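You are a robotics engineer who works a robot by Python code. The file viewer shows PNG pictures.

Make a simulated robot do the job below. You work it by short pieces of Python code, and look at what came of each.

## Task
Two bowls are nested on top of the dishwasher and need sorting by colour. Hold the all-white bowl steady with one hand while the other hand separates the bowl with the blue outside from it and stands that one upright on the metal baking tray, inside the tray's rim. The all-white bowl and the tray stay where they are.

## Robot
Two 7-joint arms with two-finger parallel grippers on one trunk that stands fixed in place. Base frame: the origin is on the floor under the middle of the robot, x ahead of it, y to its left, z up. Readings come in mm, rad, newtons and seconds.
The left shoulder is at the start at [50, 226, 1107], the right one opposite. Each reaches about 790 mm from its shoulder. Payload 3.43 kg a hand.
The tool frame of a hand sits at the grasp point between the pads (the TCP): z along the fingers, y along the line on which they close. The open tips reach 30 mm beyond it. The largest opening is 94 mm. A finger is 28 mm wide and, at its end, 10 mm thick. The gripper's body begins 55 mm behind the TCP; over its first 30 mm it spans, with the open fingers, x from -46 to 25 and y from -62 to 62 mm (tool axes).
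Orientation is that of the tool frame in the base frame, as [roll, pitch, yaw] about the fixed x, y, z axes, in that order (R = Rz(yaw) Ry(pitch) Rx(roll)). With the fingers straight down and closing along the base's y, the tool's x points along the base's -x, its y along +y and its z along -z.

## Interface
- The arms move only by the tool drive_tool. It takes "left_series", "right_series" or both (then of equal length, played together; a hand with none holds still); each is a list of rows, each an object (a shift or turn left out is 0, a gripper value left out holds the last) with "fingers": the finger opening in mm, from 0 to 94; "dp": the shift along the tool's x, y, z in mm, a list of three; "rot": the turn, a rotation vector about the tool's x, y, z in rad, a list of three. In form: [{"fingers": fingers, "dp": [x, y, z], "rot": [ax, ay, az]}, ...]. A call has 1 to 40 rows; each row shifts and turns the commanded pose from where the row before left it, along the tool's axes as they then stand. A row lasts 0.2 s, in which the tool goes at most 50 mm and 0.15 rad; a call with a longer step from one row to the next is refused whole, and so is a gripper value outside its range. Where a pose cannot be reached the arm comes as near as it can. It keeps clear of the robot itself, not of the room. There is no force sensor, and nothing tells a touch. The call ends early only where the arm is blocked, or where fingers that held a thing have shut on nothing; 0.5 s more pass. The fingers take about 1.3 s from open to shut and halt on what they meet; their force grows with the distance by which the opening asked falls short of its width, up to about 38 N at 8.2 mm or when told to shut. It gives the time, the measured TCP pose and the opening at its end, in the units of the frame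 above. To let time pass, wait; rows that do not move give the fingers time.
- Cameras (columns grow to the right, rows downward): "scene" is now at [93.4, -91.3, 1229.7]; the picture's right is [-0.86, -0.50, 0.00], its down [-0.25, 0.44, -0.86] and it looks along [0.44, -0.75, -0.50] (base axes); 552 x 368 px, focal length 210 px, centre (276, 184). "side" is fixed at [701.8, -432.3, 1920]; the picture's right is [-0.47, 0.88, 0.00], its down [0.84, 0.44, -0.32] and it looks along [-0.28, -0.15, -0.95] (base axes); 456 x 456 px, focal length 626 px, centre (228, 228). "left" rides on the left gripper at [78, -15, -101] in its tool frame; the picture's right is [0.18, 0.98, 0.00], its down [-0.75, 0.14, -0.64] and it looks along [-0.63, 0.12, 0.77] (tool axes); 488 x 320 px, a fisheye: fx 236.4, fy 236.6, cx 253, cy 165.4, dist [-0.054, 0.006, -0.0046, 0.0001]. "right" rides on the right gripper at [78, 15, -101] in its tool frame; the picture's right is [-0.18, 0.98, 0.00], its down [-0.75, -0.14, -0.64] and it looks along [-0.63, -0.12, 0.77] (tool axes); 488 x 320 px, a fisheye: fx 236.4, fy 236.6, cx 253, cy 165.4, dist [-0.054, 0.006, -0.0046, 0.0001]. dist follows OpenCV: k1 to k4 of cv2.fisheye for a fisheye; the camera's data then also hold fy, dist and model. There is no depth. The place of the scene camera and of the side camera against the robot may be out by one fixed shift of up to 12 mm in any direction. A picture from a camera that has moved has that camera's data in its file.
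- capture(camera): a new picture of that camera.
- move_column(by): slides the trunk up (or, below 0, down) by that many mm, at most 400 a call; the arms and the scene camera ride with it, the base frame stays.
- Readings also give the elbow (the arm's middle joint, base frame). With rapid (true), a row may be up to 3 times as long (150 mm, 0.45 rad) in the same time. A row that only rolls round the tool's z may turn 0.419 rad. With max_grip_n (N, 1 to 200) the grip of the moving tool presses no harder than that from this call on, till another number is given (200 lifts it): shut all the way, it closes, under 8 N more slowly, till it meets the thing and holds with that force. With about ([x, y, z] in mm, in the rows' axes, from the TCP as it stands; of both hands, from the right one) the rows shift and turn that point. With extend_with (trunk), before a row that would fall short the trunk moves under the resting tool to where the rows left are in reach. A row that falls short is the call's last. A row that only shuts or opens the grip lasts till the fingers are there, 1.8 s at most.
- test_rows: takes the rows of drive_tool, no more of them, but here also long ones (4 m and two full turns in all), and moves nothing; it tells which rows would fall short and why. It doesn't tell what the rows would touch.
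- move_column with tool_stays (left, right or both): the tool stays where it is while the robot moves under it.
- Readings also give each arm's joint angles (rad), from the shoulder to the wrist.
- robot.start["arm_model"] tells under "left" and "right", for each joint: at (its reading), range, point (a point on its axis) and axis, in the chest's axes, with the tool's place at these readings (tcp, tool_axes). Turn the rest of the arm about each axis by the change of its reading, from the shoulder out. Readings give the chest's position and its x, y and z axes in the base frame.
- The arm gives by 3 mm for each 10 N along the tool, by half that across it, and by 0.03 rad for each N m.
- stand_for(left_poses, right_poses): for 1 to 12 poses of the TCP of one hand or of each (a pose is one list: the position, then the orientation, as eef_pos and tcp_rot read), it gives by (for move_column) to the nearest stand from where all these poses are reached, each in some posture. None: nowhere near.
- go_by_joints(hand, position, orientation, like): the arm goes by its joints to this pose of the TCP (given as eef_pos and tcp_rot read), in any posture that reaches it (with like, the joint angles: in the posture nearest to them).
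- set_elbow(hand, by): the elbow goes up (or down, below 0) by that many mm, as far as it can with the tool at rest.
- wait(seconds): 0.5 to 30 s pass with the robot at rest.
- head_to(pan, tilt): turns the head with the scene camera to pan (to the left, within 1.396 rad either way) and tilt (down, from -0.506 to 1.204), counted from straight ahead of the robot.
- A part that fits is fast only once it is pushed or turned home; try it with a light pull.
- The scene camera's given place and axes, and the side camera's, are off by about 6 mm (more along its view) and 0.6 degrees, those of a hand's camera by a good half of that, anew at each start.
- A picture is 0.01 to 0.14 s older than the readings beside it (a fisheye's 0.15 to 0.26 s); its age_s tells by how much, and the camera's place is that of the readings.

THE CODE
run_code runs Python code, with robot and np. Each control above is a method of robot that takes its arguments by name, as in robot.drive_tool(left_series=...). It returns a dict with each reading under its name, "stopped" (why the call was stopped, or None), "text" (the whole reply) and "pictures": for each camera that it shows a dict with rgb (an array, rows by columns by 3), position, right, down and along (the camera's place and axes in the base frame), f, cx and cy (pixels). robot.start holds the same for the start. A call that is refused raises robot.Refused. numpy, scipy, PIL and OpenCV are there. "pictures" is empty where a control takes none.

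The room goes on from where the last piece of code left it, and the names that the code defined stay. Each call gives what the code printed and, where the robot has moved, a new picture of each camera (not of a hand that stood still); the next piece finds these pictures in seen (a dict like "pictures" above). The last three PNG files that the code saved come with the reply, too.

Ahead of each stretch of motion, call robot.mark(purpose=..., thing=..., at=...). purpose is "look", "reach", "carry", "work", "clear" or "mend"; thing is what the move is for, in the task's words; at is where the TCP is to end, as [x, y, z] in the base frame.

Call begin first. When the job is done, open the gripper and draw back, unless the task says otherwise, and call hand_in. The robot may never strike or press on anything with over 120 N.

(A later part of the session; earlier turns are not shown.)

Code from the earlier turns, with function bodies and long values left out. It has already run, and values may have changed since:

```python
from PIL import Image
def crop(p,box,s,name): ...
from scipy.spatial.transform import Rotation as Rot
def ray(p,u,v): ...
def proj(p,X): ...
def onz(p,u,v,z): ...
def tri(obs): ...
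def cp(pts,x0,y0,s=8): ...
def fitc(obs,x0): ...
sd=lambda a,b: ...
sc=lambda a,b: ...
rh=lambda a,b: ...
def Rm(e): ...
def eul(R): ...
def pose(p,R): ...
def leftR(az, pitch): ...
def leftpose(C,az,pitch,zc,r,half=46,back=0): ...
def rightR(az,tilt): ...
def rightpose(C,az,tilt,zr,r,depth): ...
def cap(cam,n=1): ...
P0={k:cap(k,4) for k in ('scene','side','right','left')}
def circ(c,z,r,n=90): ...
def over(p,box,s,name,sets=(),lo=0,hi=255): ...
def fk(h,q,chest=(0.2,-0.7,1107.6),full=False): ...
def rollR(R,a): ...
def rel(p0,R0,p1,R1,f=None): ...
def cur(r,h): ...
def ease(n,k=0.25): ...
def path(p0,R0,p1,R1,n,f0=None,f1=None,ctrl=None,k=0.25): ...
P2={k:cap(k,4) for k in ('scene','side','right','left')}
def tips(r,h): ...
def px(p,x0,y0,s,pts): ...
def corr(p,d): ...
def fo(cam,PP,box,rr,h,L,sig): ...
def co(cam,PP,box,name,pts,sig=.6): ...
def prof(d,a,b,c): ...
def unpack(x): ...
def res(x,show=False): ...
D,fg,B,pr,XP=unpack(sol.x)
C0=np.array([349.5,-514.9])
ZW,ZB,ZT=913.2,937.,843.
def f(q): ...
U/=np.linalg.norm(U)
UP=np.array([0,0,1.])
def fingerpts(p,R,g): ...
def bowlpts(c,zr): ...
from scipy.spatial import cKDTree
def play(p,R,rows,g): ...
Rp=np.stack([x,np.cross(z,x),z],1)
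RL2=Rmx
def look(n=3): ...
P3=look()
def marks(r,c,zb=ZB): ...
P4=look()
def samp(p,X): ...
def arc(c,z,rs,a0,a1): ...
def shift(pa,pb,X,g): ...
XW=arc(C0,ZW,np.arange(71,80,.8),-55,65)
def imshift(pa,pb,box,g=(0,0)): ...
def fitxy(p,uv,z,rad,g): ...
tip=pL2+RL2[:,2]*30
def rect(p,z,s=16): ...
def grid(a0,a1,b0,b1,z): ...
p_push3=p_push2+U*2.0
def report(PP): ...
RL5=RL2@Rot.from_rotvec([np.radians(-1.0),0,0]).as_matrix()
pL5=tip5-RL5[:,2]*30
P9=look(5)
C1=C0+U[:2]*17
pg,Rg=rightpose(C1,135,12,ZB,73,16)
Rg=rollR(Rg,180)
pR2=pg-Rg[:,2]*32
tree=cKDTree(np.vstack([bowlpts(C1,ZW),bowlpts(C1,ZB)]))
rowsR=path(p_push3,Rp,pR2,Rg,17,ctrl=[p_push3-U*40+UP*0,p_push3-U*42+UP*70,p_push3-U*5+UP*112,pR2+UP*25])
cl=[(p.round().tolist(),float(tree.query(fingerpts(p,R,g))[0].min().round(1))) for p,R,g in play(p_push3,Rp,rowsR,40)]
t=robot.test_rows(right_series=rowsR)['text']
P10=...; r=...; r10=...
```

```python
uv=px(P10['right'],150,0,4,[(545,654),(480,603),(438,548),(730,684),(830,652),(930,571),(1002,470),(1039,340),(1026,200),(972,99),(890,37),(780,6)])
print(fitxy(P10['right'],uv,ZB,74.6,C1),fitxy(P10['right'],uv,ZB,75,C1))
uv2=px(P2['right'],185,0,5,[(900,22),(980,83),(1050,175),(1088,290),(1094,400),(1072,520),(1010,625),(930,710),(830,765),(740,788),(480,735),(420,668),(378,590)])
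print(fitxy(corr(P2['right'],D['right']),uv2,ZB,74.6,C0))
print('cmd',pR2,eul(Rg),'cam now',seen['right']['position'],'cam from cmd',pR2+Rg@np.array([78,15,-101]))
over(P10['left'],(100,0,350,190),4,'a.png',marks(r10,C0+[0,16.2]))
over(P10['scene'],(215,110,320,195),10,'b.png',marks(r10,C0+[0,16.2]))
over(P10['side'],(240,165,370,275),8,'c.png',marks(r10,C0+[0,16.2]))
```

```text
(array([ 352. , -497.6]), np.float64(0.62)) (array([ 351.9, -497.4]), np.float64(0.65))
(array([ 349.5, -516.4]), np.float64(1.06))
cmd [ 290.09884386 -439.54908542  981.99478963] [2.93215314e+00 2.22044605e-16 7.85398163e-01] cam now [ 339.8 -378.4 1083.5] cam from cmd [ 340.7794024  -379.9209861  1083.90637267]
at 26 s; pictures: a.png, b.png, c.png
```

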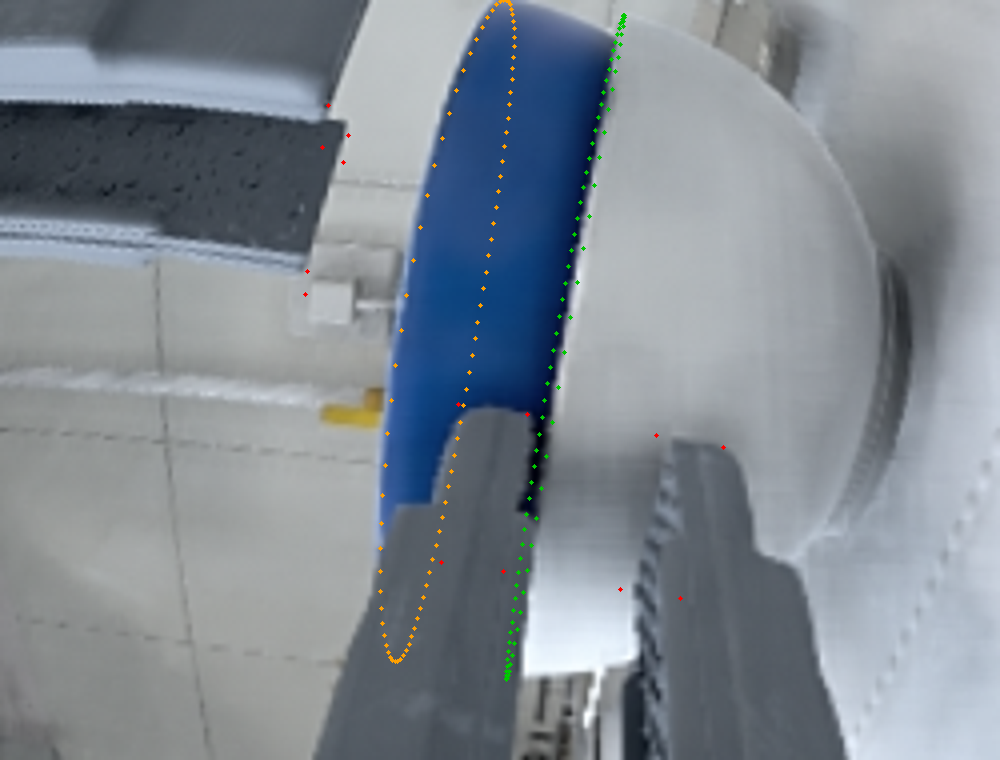

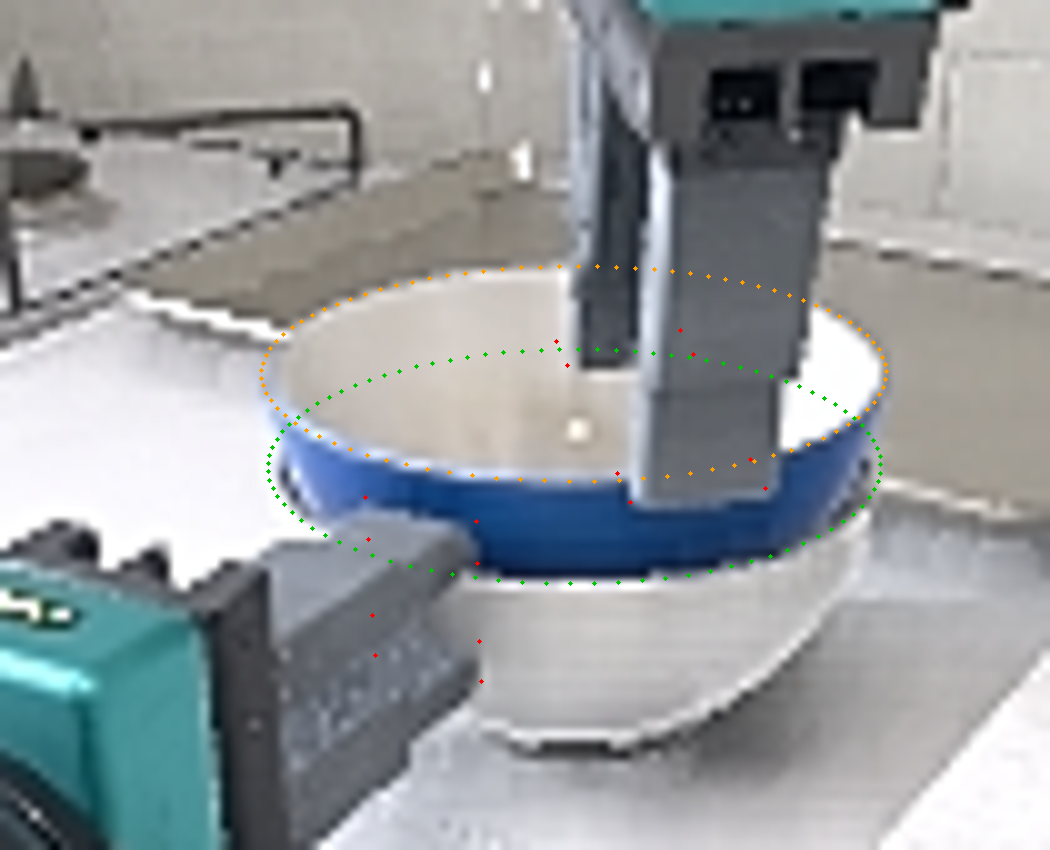

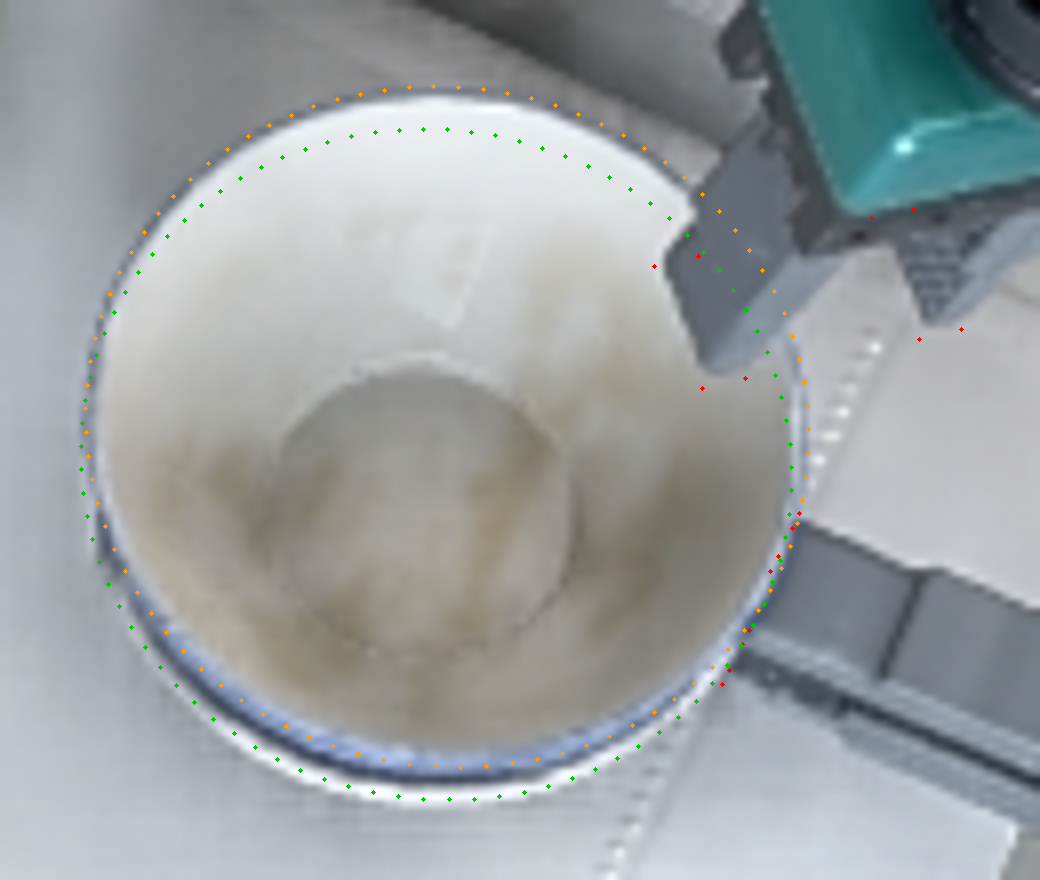

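```python
C1=np.array([350.5,-498.4])
pg,_=rightpose(C1,135,12,ZB,72.3,17)
pL6=pL5+UP*5.5
rowsR=path(pR2,Rg,pg,Rg,8,f1=22);rowsL=path(pL5,RL5,pL6,RL5,8,f1=12)
robot.mark(purpose="reach",thing="bowl with the blue outside",at=[float(v) for v in pg])
r=robot.drive_tool(left_series=rowsL,right_series=rowsR);print(r['text']);r11=r
print(pL6,pg)
P11=look(5);report(P11)
over(P11['left'],(170,20,330,180),6,'a.png')
over(P11['right'],(180,0,340,170),6,'b.png')
```

```text
time_s: 27.9
left_eef_pos: [342.0, -397.4, 910.8]
left_tcp_rot: [-1.585, -0.001, -3.09]
left_finger_gap: 12.9
left_joint angles: [1.433, -0.412, -1.677, 1.164, -0.969, -0.108, -2.264]
left_elbow: [322.1, 86.4, 942.8]
right_eef_pos: [297.3, -445.4, 947.3]
right_tcp_rot: [2.928, 0.0, 0.783]
right_finger_gap: 22.5
right_joint angles: [0.501, 2.227, -0.342, 2.117, -1.147, 1.372, -0.513]
right_elbow: [-21.0, -471.8, 1147.5]
left joints allow a turn about the tool's z of: [0.873, -6.283]
right joints allow a turn about the tool's z of: [3.665, -2.618]
trunk travel left (down, up): [-10.0, 257.0]
chest position: [-0.8, 0.2, 982.3]
chest axes: [[1.0, 0.0, 0.0003], [0.0, 1.0, -0.0003], [-0.0003, 0.0003, 1.0]]
head pan, tilt: [-1.042, 0.529]
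[ 342.34685398 -395.85422552  908.37217518] [ 297.46497476 -445.36497476  949.71591881]
white (array([ 0.51, 16.15]), np.float64(0.37)) blue (array([ 1.46, 15.58]), np.float64(0.99))
scene blue (array([-0.06, 18.13]), np.float64(0.78)) white (array([ 0.24, 14.65]), np.float64(0.77))
finger step (array([ 0.06, -0.25]), np.float64(0.08))
at 28 s; pictures: scene, right, left, side, a.png, b.png
```

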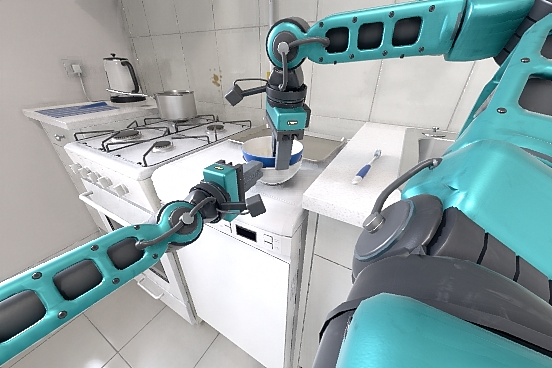

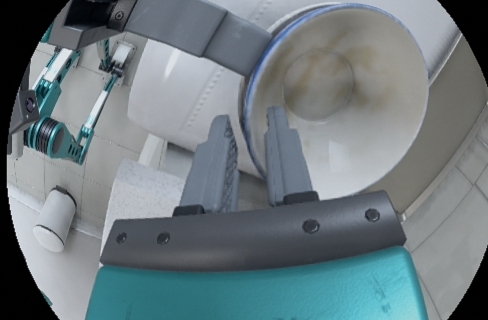

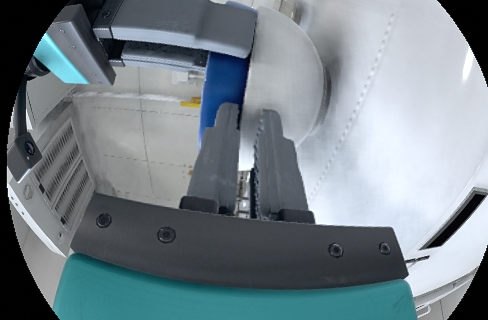

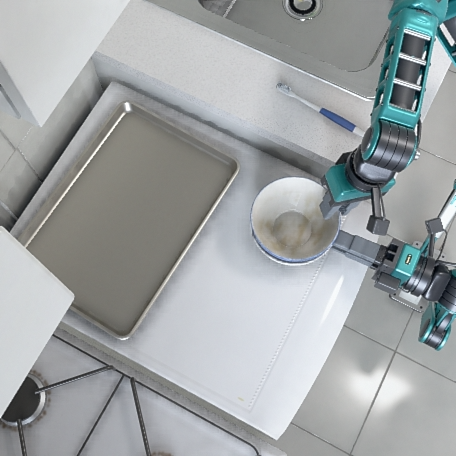

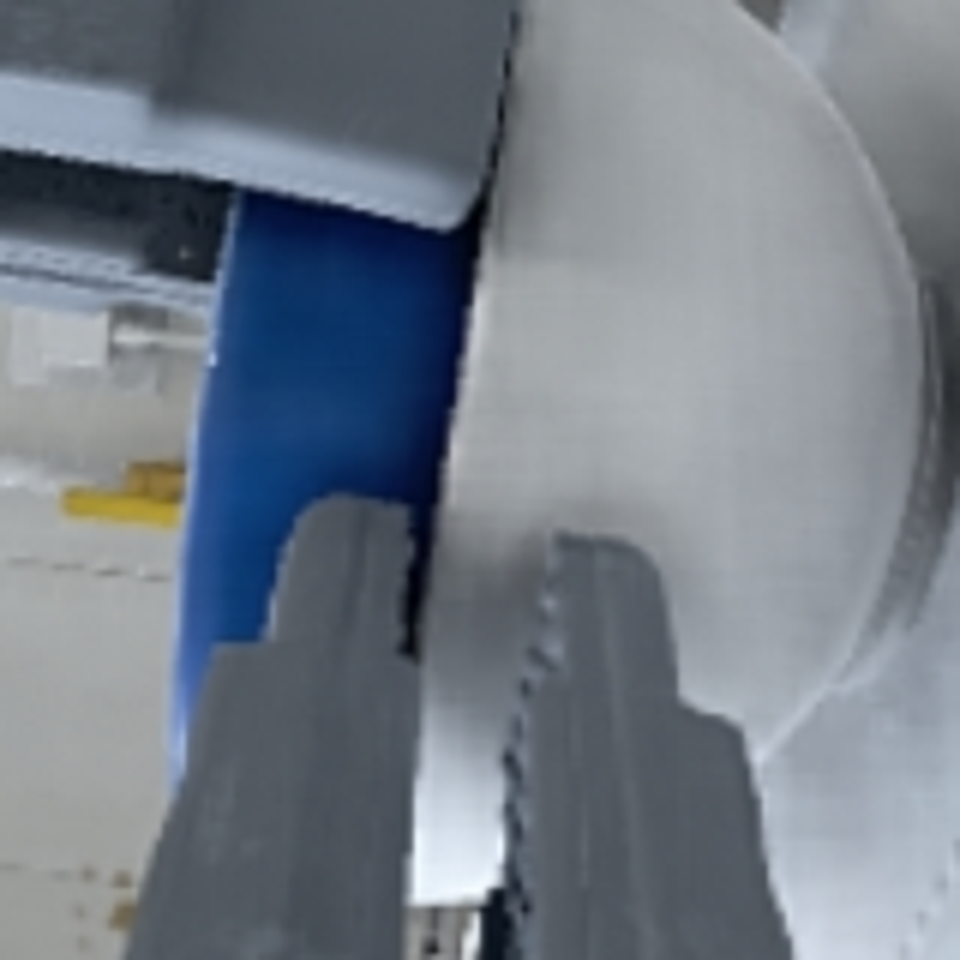

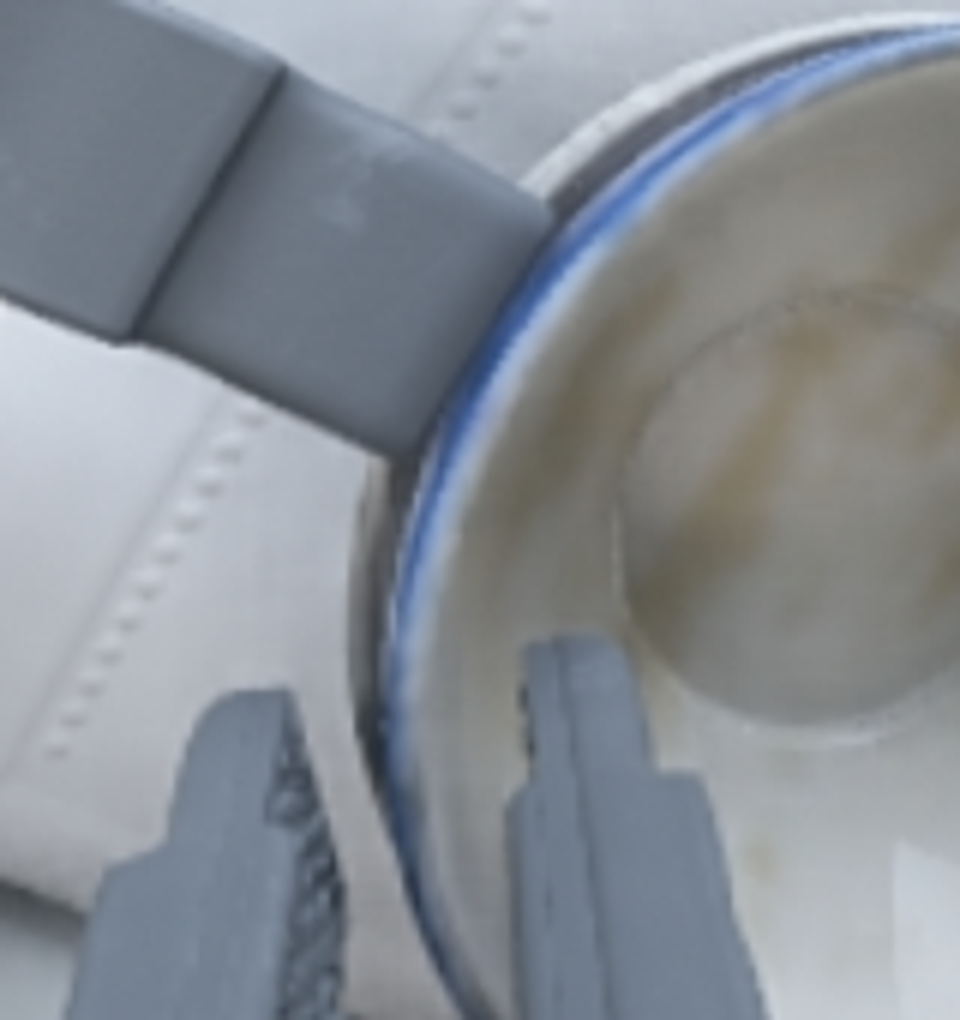

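```python
pg2=pg-Rg[:,2]*2.0;pL7=pL6+UP*1.8
robot.mark(purpose="reach",thing="bowl with the blue outside",at=[float(v) for v in pg2])
r=robot.drive_tool(left_series=path(pL6,RL5,pL7,RL5,3,f1=7),right_series=path(pg,Rg,pg2,Rg,3,f1=13))
print({k:r[k] for k in('time_s','stopped','left_eef_pos','left_finger_gap','right_eef_pos','right_finger_gap')})
r=robot.drive_tool(right_series=[{'fingers':0}],max_grip_n=200);print(r['text']);r12=r
print(pL7,pg2)
P12=look(5)
XB=np.vstack([arc(C0,ZB,np.arange(70,77,.8),-150,40)])
def report(PP):
    print('white',shift(P3['side'],PP['side'],XW,U[:2]*16),'blue',shift(corr(P0['side'],D['side']),PP['side'],XB,U[:2]*16),'finger step',shift(P3['side'],PP['side'],grid(108,132,-20,14,928),[.5,.5]))
report(P12)
over(P12['left'],(170,20,330,180),6,'a.png')
over(P12['right'],(180,0,340,170),6,'b.png')
```

```text
{'time_s': 29.7, 'stopped': None, 'left_eef_pos': [343.1, -395.6, 910.4], 'left_finger_gap': 8.0, 'right_eef_pos': [297.9, -444.4, 950.3], 'right_finger_gap': 12.5}
time_s: 30.5
left_eef_pos: [344.3, -396.0, 909.0]
left_tcp_rot: [-1.59, 0.002, -3.093]
left_finger_gap: 7.5
left_joint angles: [1.433, -0.408, -1.676, 1.166, -0.976, -0.099, -2.26]
left_elbow: [317.3, 84.7, 940.6]
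right_eef_pos: [297.3, -446.1, 950.8]
right_tcp_rot: [2.91, 0.002, 0.78]
right_finger_gap: 5.1
right_joint angles: [0.506, 2.234, -0.335, 2.121, -1.154, 1.372, -0.508]
right_elbow: [-19.5, -467.9, 1147.4]
right joints allow a turn about the tool's z of: [3.665, -2.618]
trunk travel left (down, up): [-10.0, 257.0]
chest position: [-0.7, 0.1, 982.3]
chest axes: [[1.0, 0.0, 0.0001], [0.0, 1.0, -0.0001], [-0.0001, 0.0001, 1.0]]
head pan, tilt: [-1.042, 0.529]
[ 342.34685398 -395.85422552  910.17217518] [ 297.17094322 -445.07094322  951.67221401]
white (array([ 0.15, 15.28]), np.float64(0.35)) blue (array([-0.7 , 15.65]), np.float64(0.42)) finger step (array([1.92, 0.74]), np.float64(0.1))
at 30 s; pictures: scene, right, left, side, a.png, b.png
```

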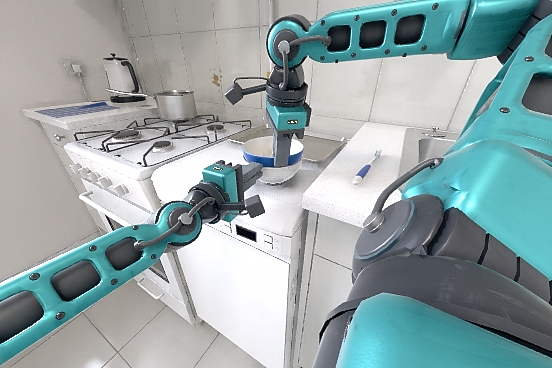

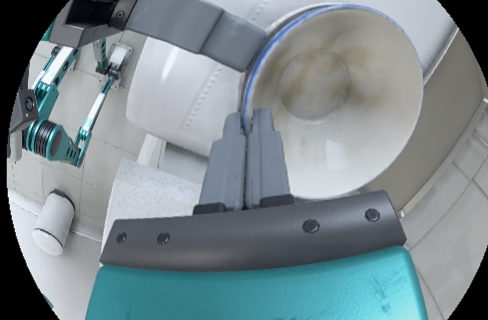

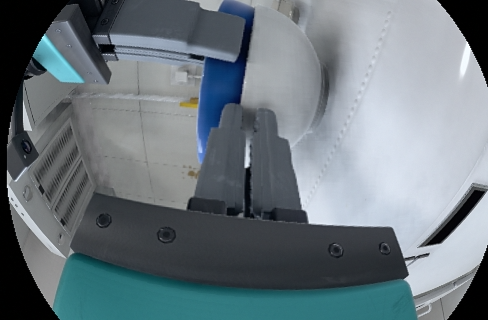

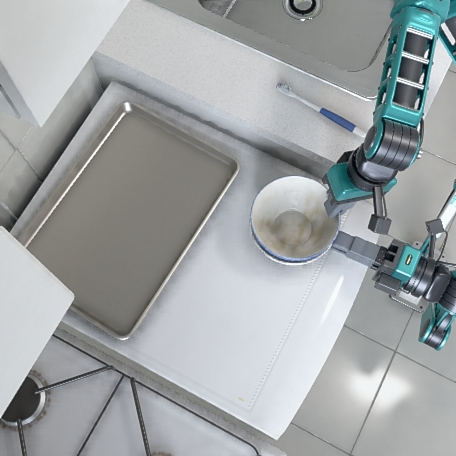

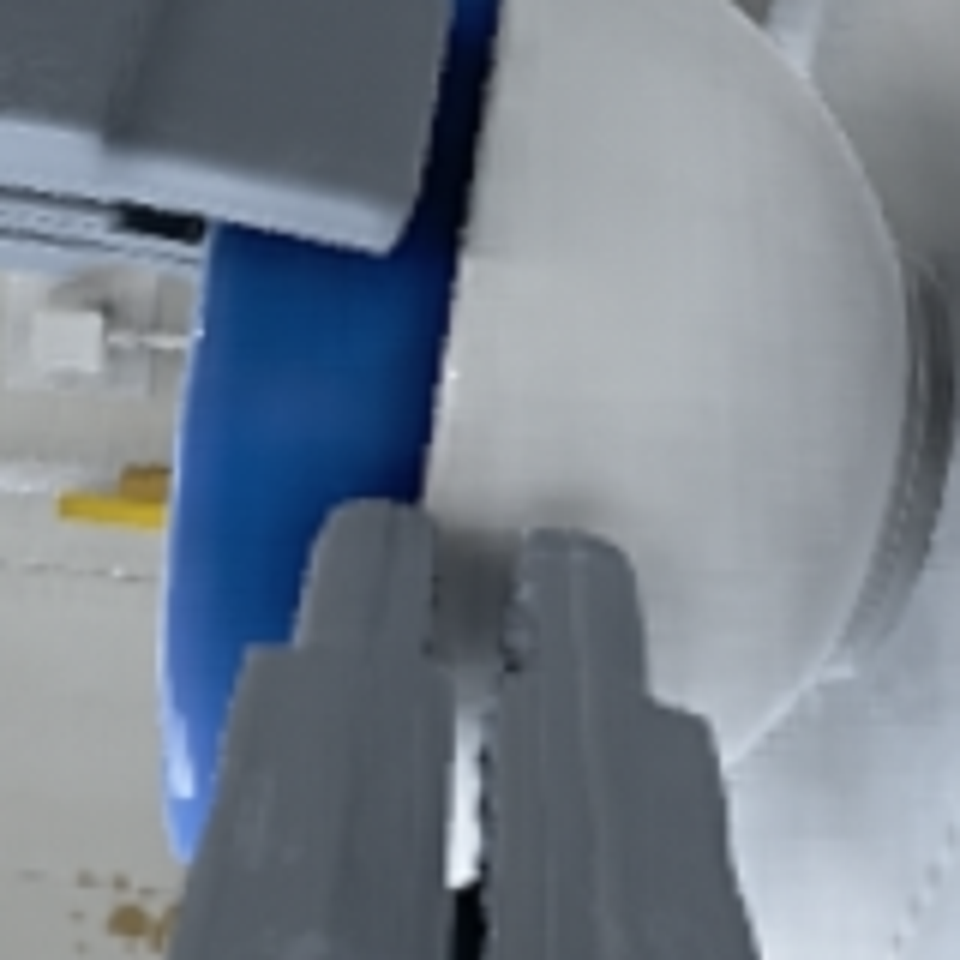

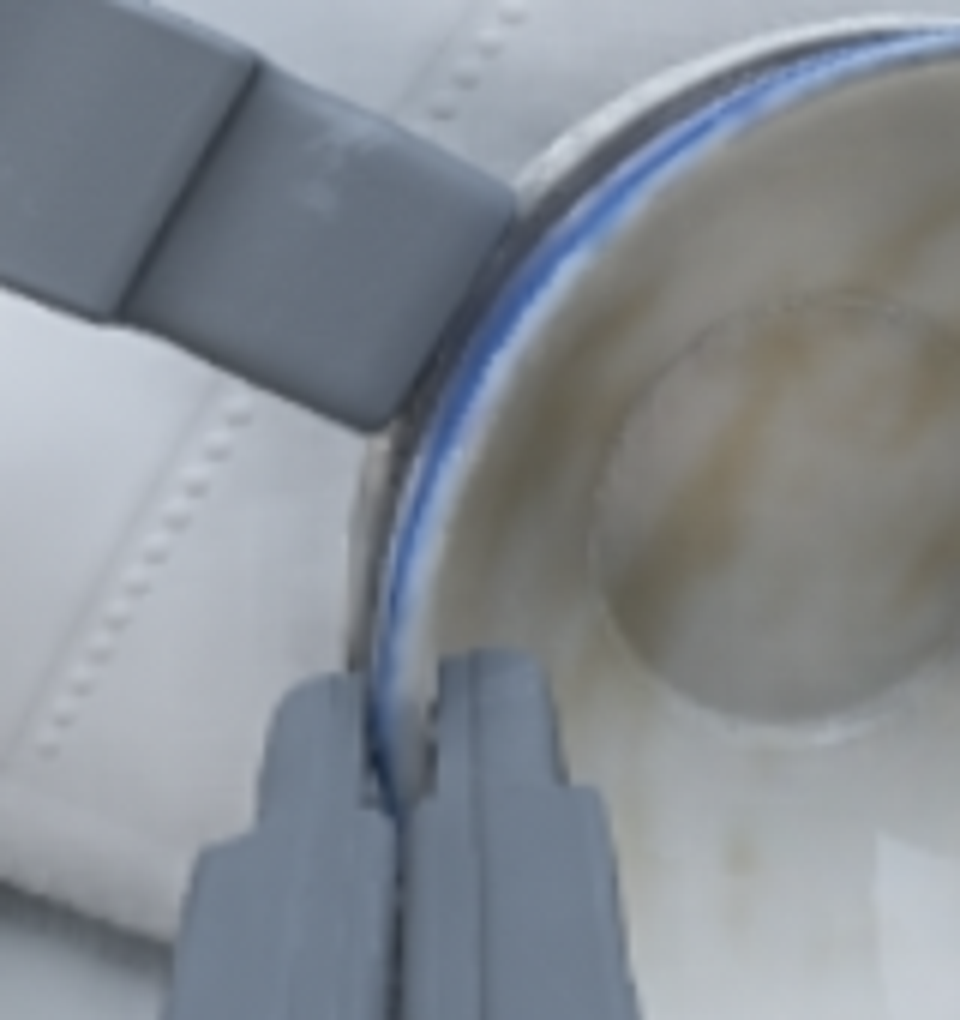

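```python
RL8=RL2@Rot.from_rotvec([np.radians(-3.7),0,0]).as_matrix()
tip8=tip+U*0.5;tip8[2]=908.5
pL8=tip8-RL8[:,2]*30;pg3=pg2+U*3.0
rowsL=path(pL7,RL5,pL8,RL8,5,f1=21)+[{}]*3;rowsR=[{}]*5+path(pg2,Rg,pg3,Rg,3)
robot.mark(purpose="mend",thing="all-white bowl (hold steady)",at=[float(v) for v in pL8])
r=robot.drive_tool(left_series=rowsL,right_series=rowsR);print(r['text']);r13=r
print(pL8,pg3)
P13=look(5);report(P13)
over(P13['left'],(200,80,330,180),8,'a.png')
over(P13['right'],(180,0,340,170),6,'b.png')
```

```text
time_s: 32.5
left_eef_pos: [343.7, -395.2, 909.6]
left_tcp_rot: [-1.635, 0.0, -3.092]
left_finger_gap: 20.7
left_joint angles: [1.475, -0.407, -1.686, 1.175, -0.62, -0.08, -2.567]
left_elbow: [320.6, 89.3, 954.1]
right_eef_pos: [297.4, -443.6, 953.1]
right_tcp_rot: [2.903, 0.002, 0.778]
right_finger_gap: 5.2
right_joint angles: [0.503, 2.238, -0.325, 2.129, -1.154, 1.37, -0.496]
right_elbow: [-21.0, -470.3, 1151.7]
left joints allow a turn about the tool's z of: [0.349, -6.283]
right joints allow a turn about the tool's z of: [3.665, -2.618]
trunk travel left (down, up): [-10.0, 257.0]
chest position: [-0.8, 0.1, 982.3]
chest axes: [[1.0, 0.0, 0.0002], [0.0, 1.0, -0.0001], [-0.0002, 0.0001, 1.0]]
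head pan, tilt: [-1.042, 0.529]
[ 342.31968537 -395.41531045  910.48447678] [ 296.99100748 -442.07634423  951.67221401]
white (array([ 0.63, 14.35]), np.float64(0.45)) blue (array([-0.19, 17.94]), np.float64(0.52)) finger step (array([-1.15,  0.39]), np.float64(0.12))
at 32 s; pictures: scene, left, side, a.png, b.png
```

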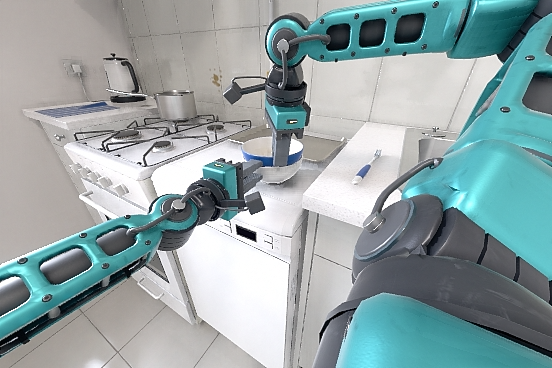

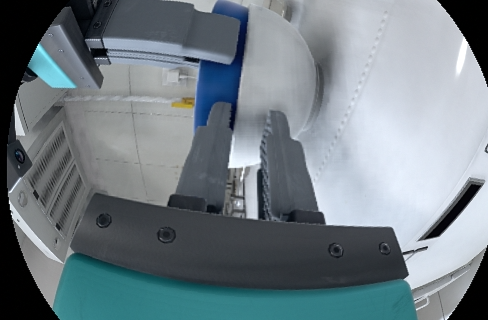

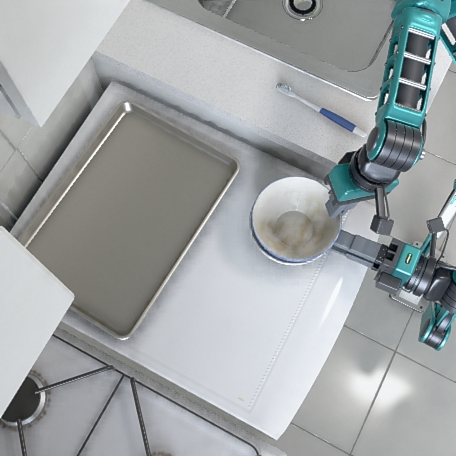

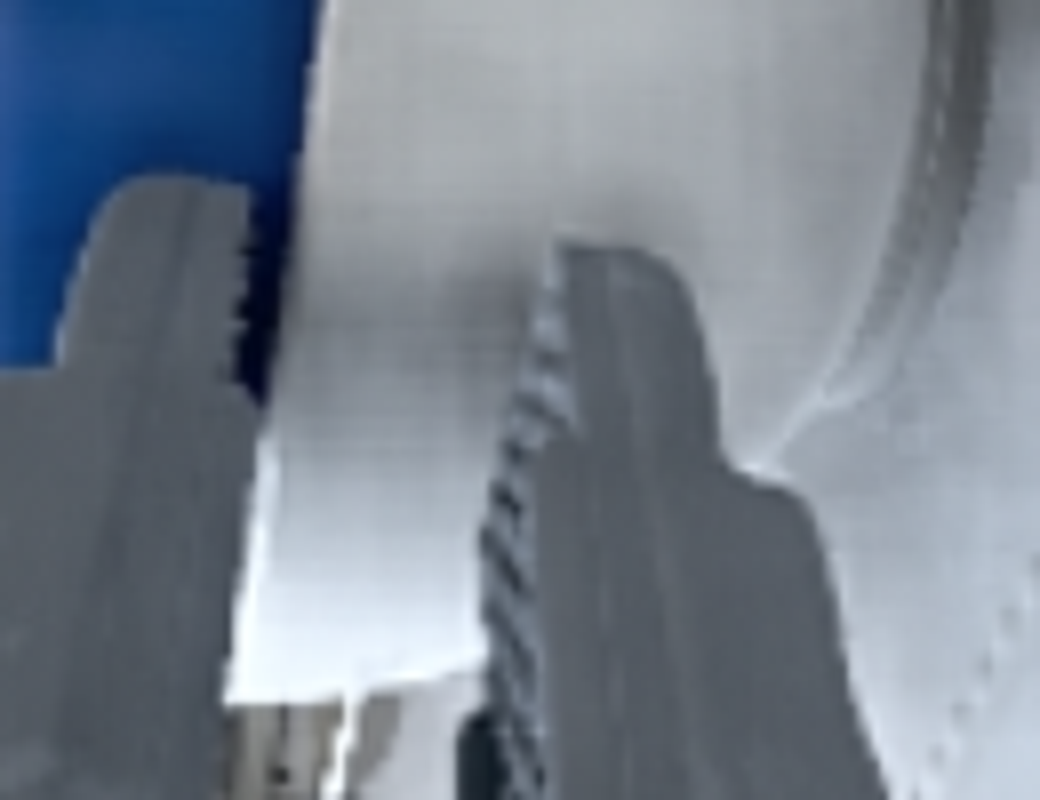

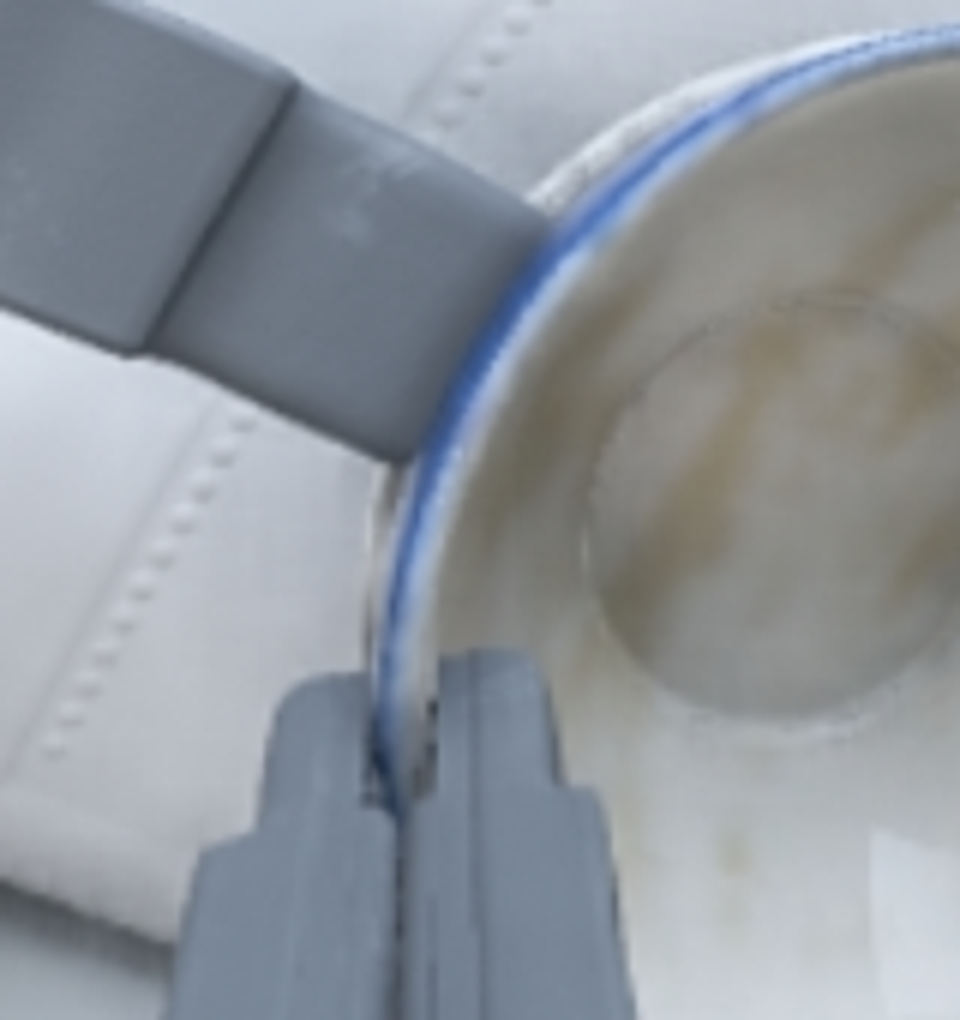

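```python
XW2=arc(C0,ZW,np.arange(74.5,81,.7),-60,68)
def wsh(PP): return shift(P3['side'],PP['side'],XW2,U[:2]*16),shift(P3['scene'],PP['scene'],arc(C0,ZT+3,np.arange(20,45,1.),70,170),U[:2]*16)
for n,PP in(('4',P4),('10',P10),('11',P11),('12',P12),('13',P13)):print(n,wsh(PP))
pL9=pL8+U*5;pg4=pg3+U*3.5
robot.mark(purpose="mend",thing="all-white bowl (hold steady)",at=[float(v) for v in pg4])
r=robot.drive_tool(left_series=path(pL8,RL8,pL9,RL8,3),right_series=path(pg3,Rg,pg4,Rg,3));r14=r
def brief(r):print({k:r[k] for k in('time_s','stopped','left_eef_pos','left_tcp_rot','left_finger_gap','right_eef_pos','right_tcp_rot','right_finger_gap','chest position')})
brief(r);print(pL9,pg4)
P14=look(5);report(P14);print(wsh(P14))
over(P14['left'],(170,20,330,180),6,'a.png')
over(P14['right'],(180,0,340,170),6,'b.png')
over(P14['side'],(240,165,370,275),8,'c.png')
```

```text
4 ((array([-0.26, 15.07]), np.float64(0.42)), (array([ 0.94, 18.2 ]), np.float64(0.44)))
10 ((array([ 0.63, 15.68]), np.float64(0.4)), (array([ 0.72, 18.17]), np.float64(0.28)))
11 ((array([ 0.72, 15.33]), np.float64(0.39)), (array([ 5.75, 21.63]), np.float64(0.61)))
12 ((array([ 0.36, 14.76]), np.float64(0.39)), (array([ 7.8 , 21.18]), np.float64(0.56)))
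13 ((array([ 0.76, 13.92]), np.float64(0.42)), (array([ 0.63, 14.46]), np.float64(0.25)))
{'time_s': 33.5, 'stopped': None, 'left_eef_pos': [342.8, -391.2, 910.6], 'left_tcp_rot': [-1.635, -0.001, -3.092], 'left_finger_gap': 20.7, 'right_eef_pos': [297.7, -439.4, 952.1], 'right_tcp_rot': [2.899, 0.001, 0.775], 'right_finger_gap': 5.2, 'chest position': [-0.8, -0.0, 982.3]}
[ 342.01979247 -390.42431213  910.48447678] [ 296.78108245 -438.5826454   951.67221401]
white (array([ 0.21, 17.03]), np.float64(0.49)) blue (array([-0.53, 20.54]), np.float64(0.54)) finger step (array([-1.46,  3.75]), np.float64(0.1))
((array([ 0.37, 16.66]), np.float64(0.44)), (array([ 6.84, 22.86]), np.float64(0.58)))
at 33 s; pictures: scene, right, left, side, a.png, b.png, c.png
```

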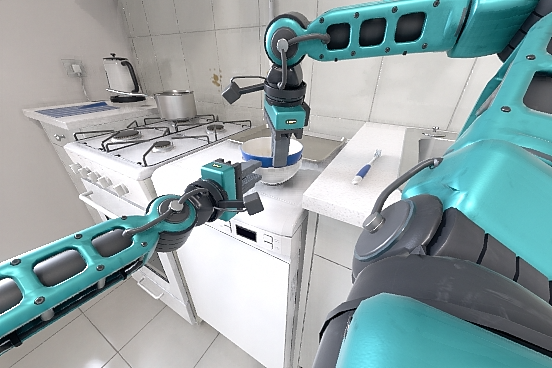

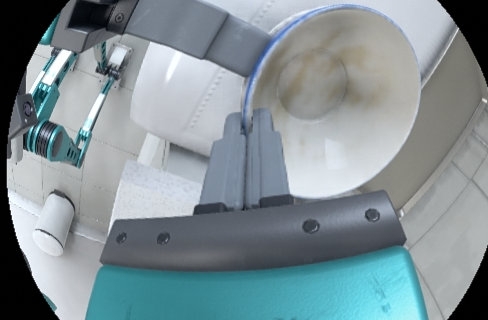

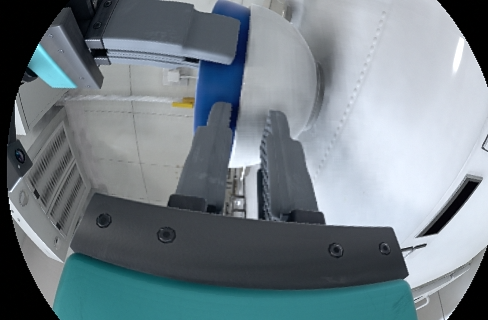

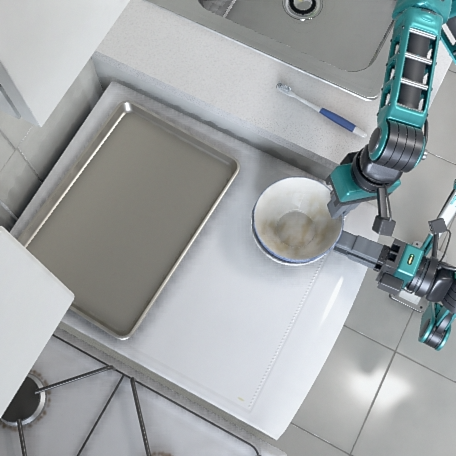

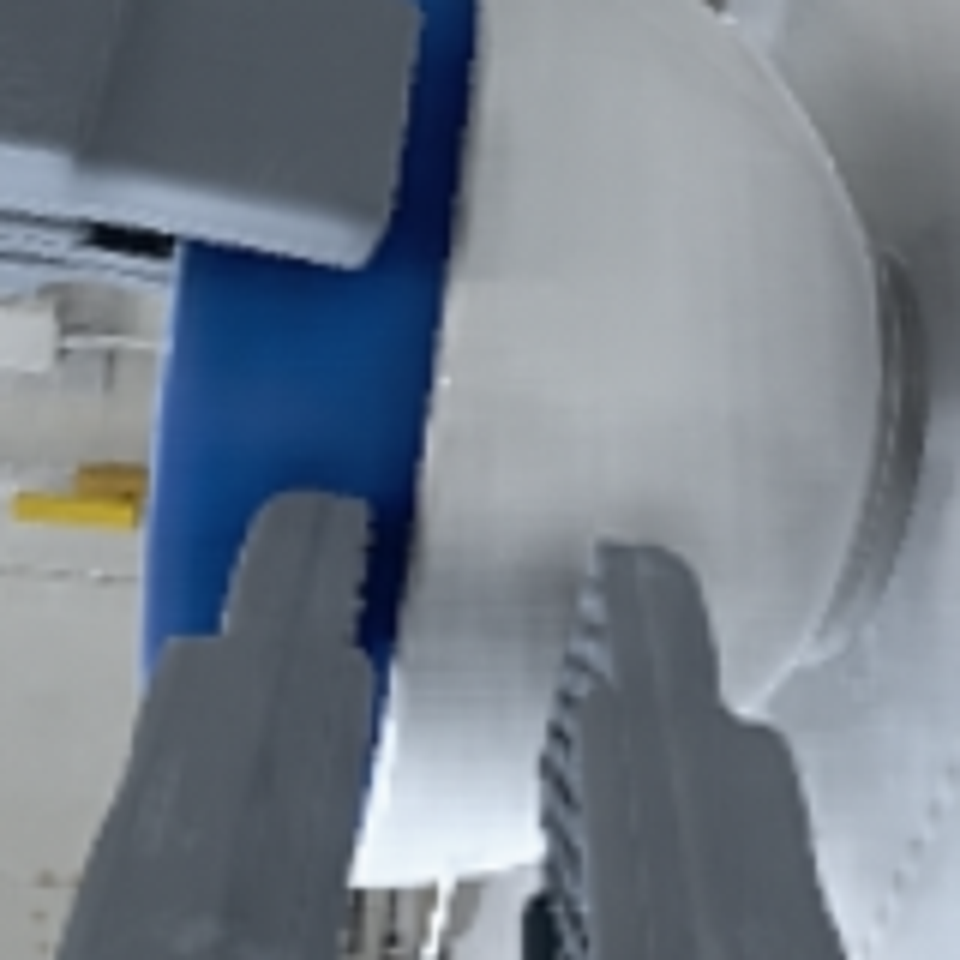

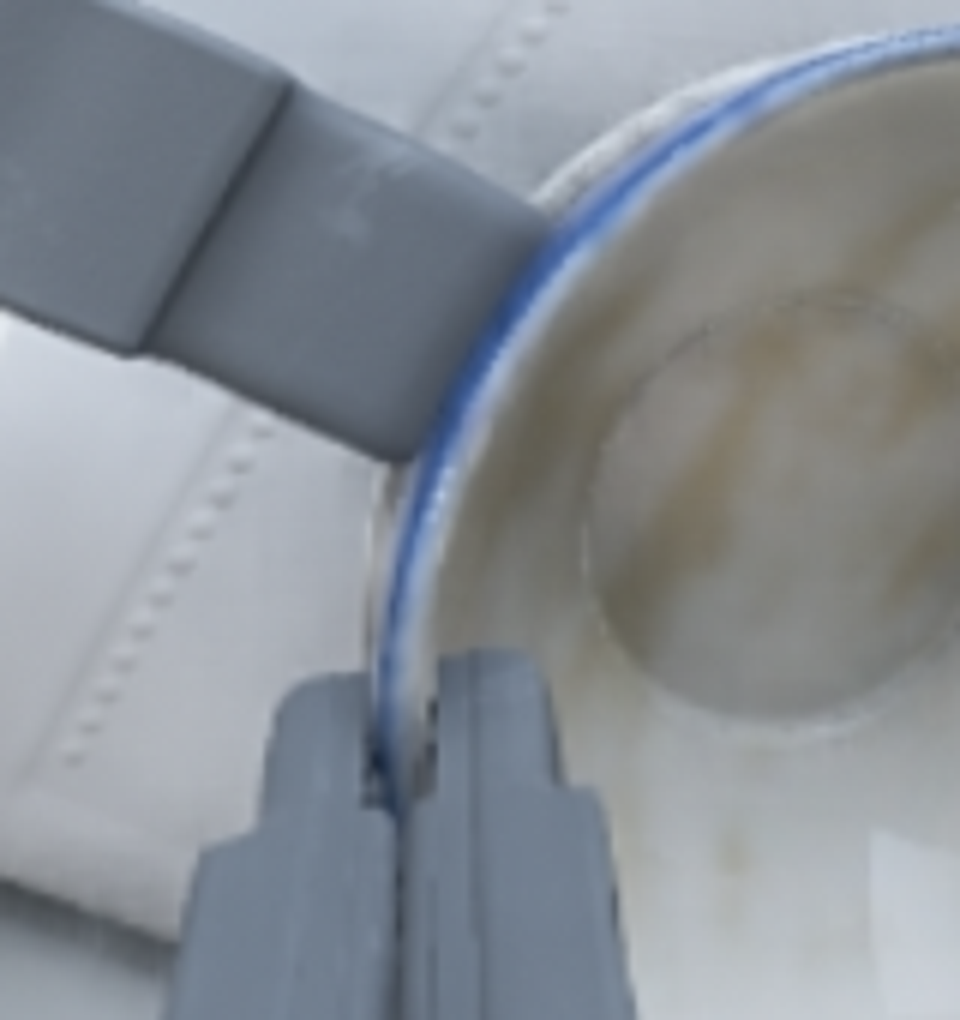

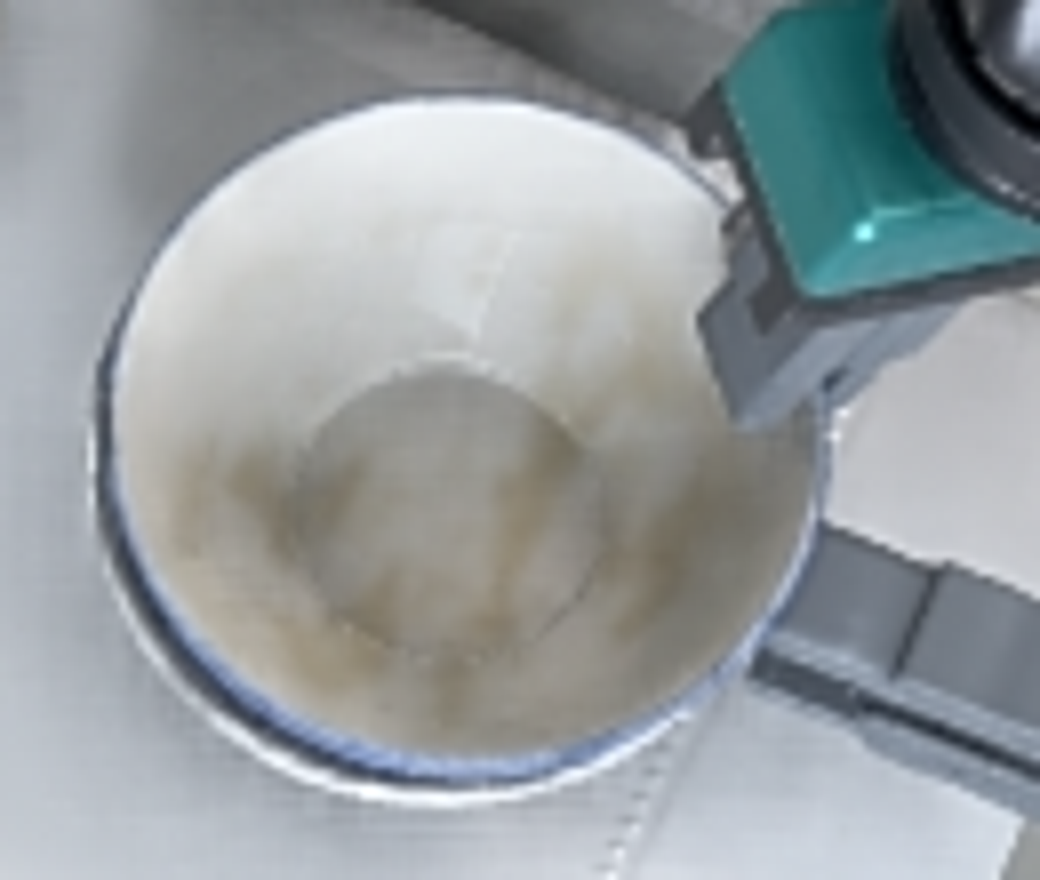

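```python
pL10=pL8-U*0.3;pg5=pg4-U*4.8;pL11=pL10-UP*2.6
rowsL=[{}]+path(pL9,RL8,pL10,RL8,3)+[{}]+path(pL10,RL8,pL11,RL8,3,f1=17.5)
rowsR=path(pg4,Rg,pg5,Rg,3)+[{}]*5
robot.mark(purpose="work",thing="all-white bowl (hold steady)",at=[float(v) for v in pL11])
r=robot.drive_tool(left_series=rowsL,right_series=rowsR);r15=r
brief(r);print(pL11,pg5)
P15=look(5);report(P15);print(wsh(P15))
over(P15['left'],(200,80,330,180),8,'a.png')
over(P15['right'],(180,0,340,170),6,'b.png')
over(P15['side'],(240,165,370,275),8,'c.png')
```

```text
{'time_s': 35.2, 'stopped': None, 'left_eef_pos': [343.1, -394.8, 911.0], 'left_tcp_rot': [-1.631, -0.002, -3.093], 'left_finger_gap': 17.5, 'right_eef_pos': [297.4, -441.7, 952.7], 'right_tcp_rot': [2.904, 0.001, 0.786], 'right_finger_gap': 5.2, 'chest position': [-0.9, 0.6, 982.2]}
[ 342.33767894 -395.71477035  907.88447678] [ 297.06897964 -443.37400379  951.67221401]
white (array([ 0.49, 15.89]), np.float64(0.46)) blue (array([-0.24, 19.09]), np.float64(0.48)) finger step (array([-1.09,  1.11]), np.float64(0.12))
((array([ 0.66, 15.46]), np.float64(0.41)), (array([ 1.4 , 17.62]), np.float64(0.58)))
at 35 s; pictures: scene, right, left, side, a.png, b.png, c.png
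```

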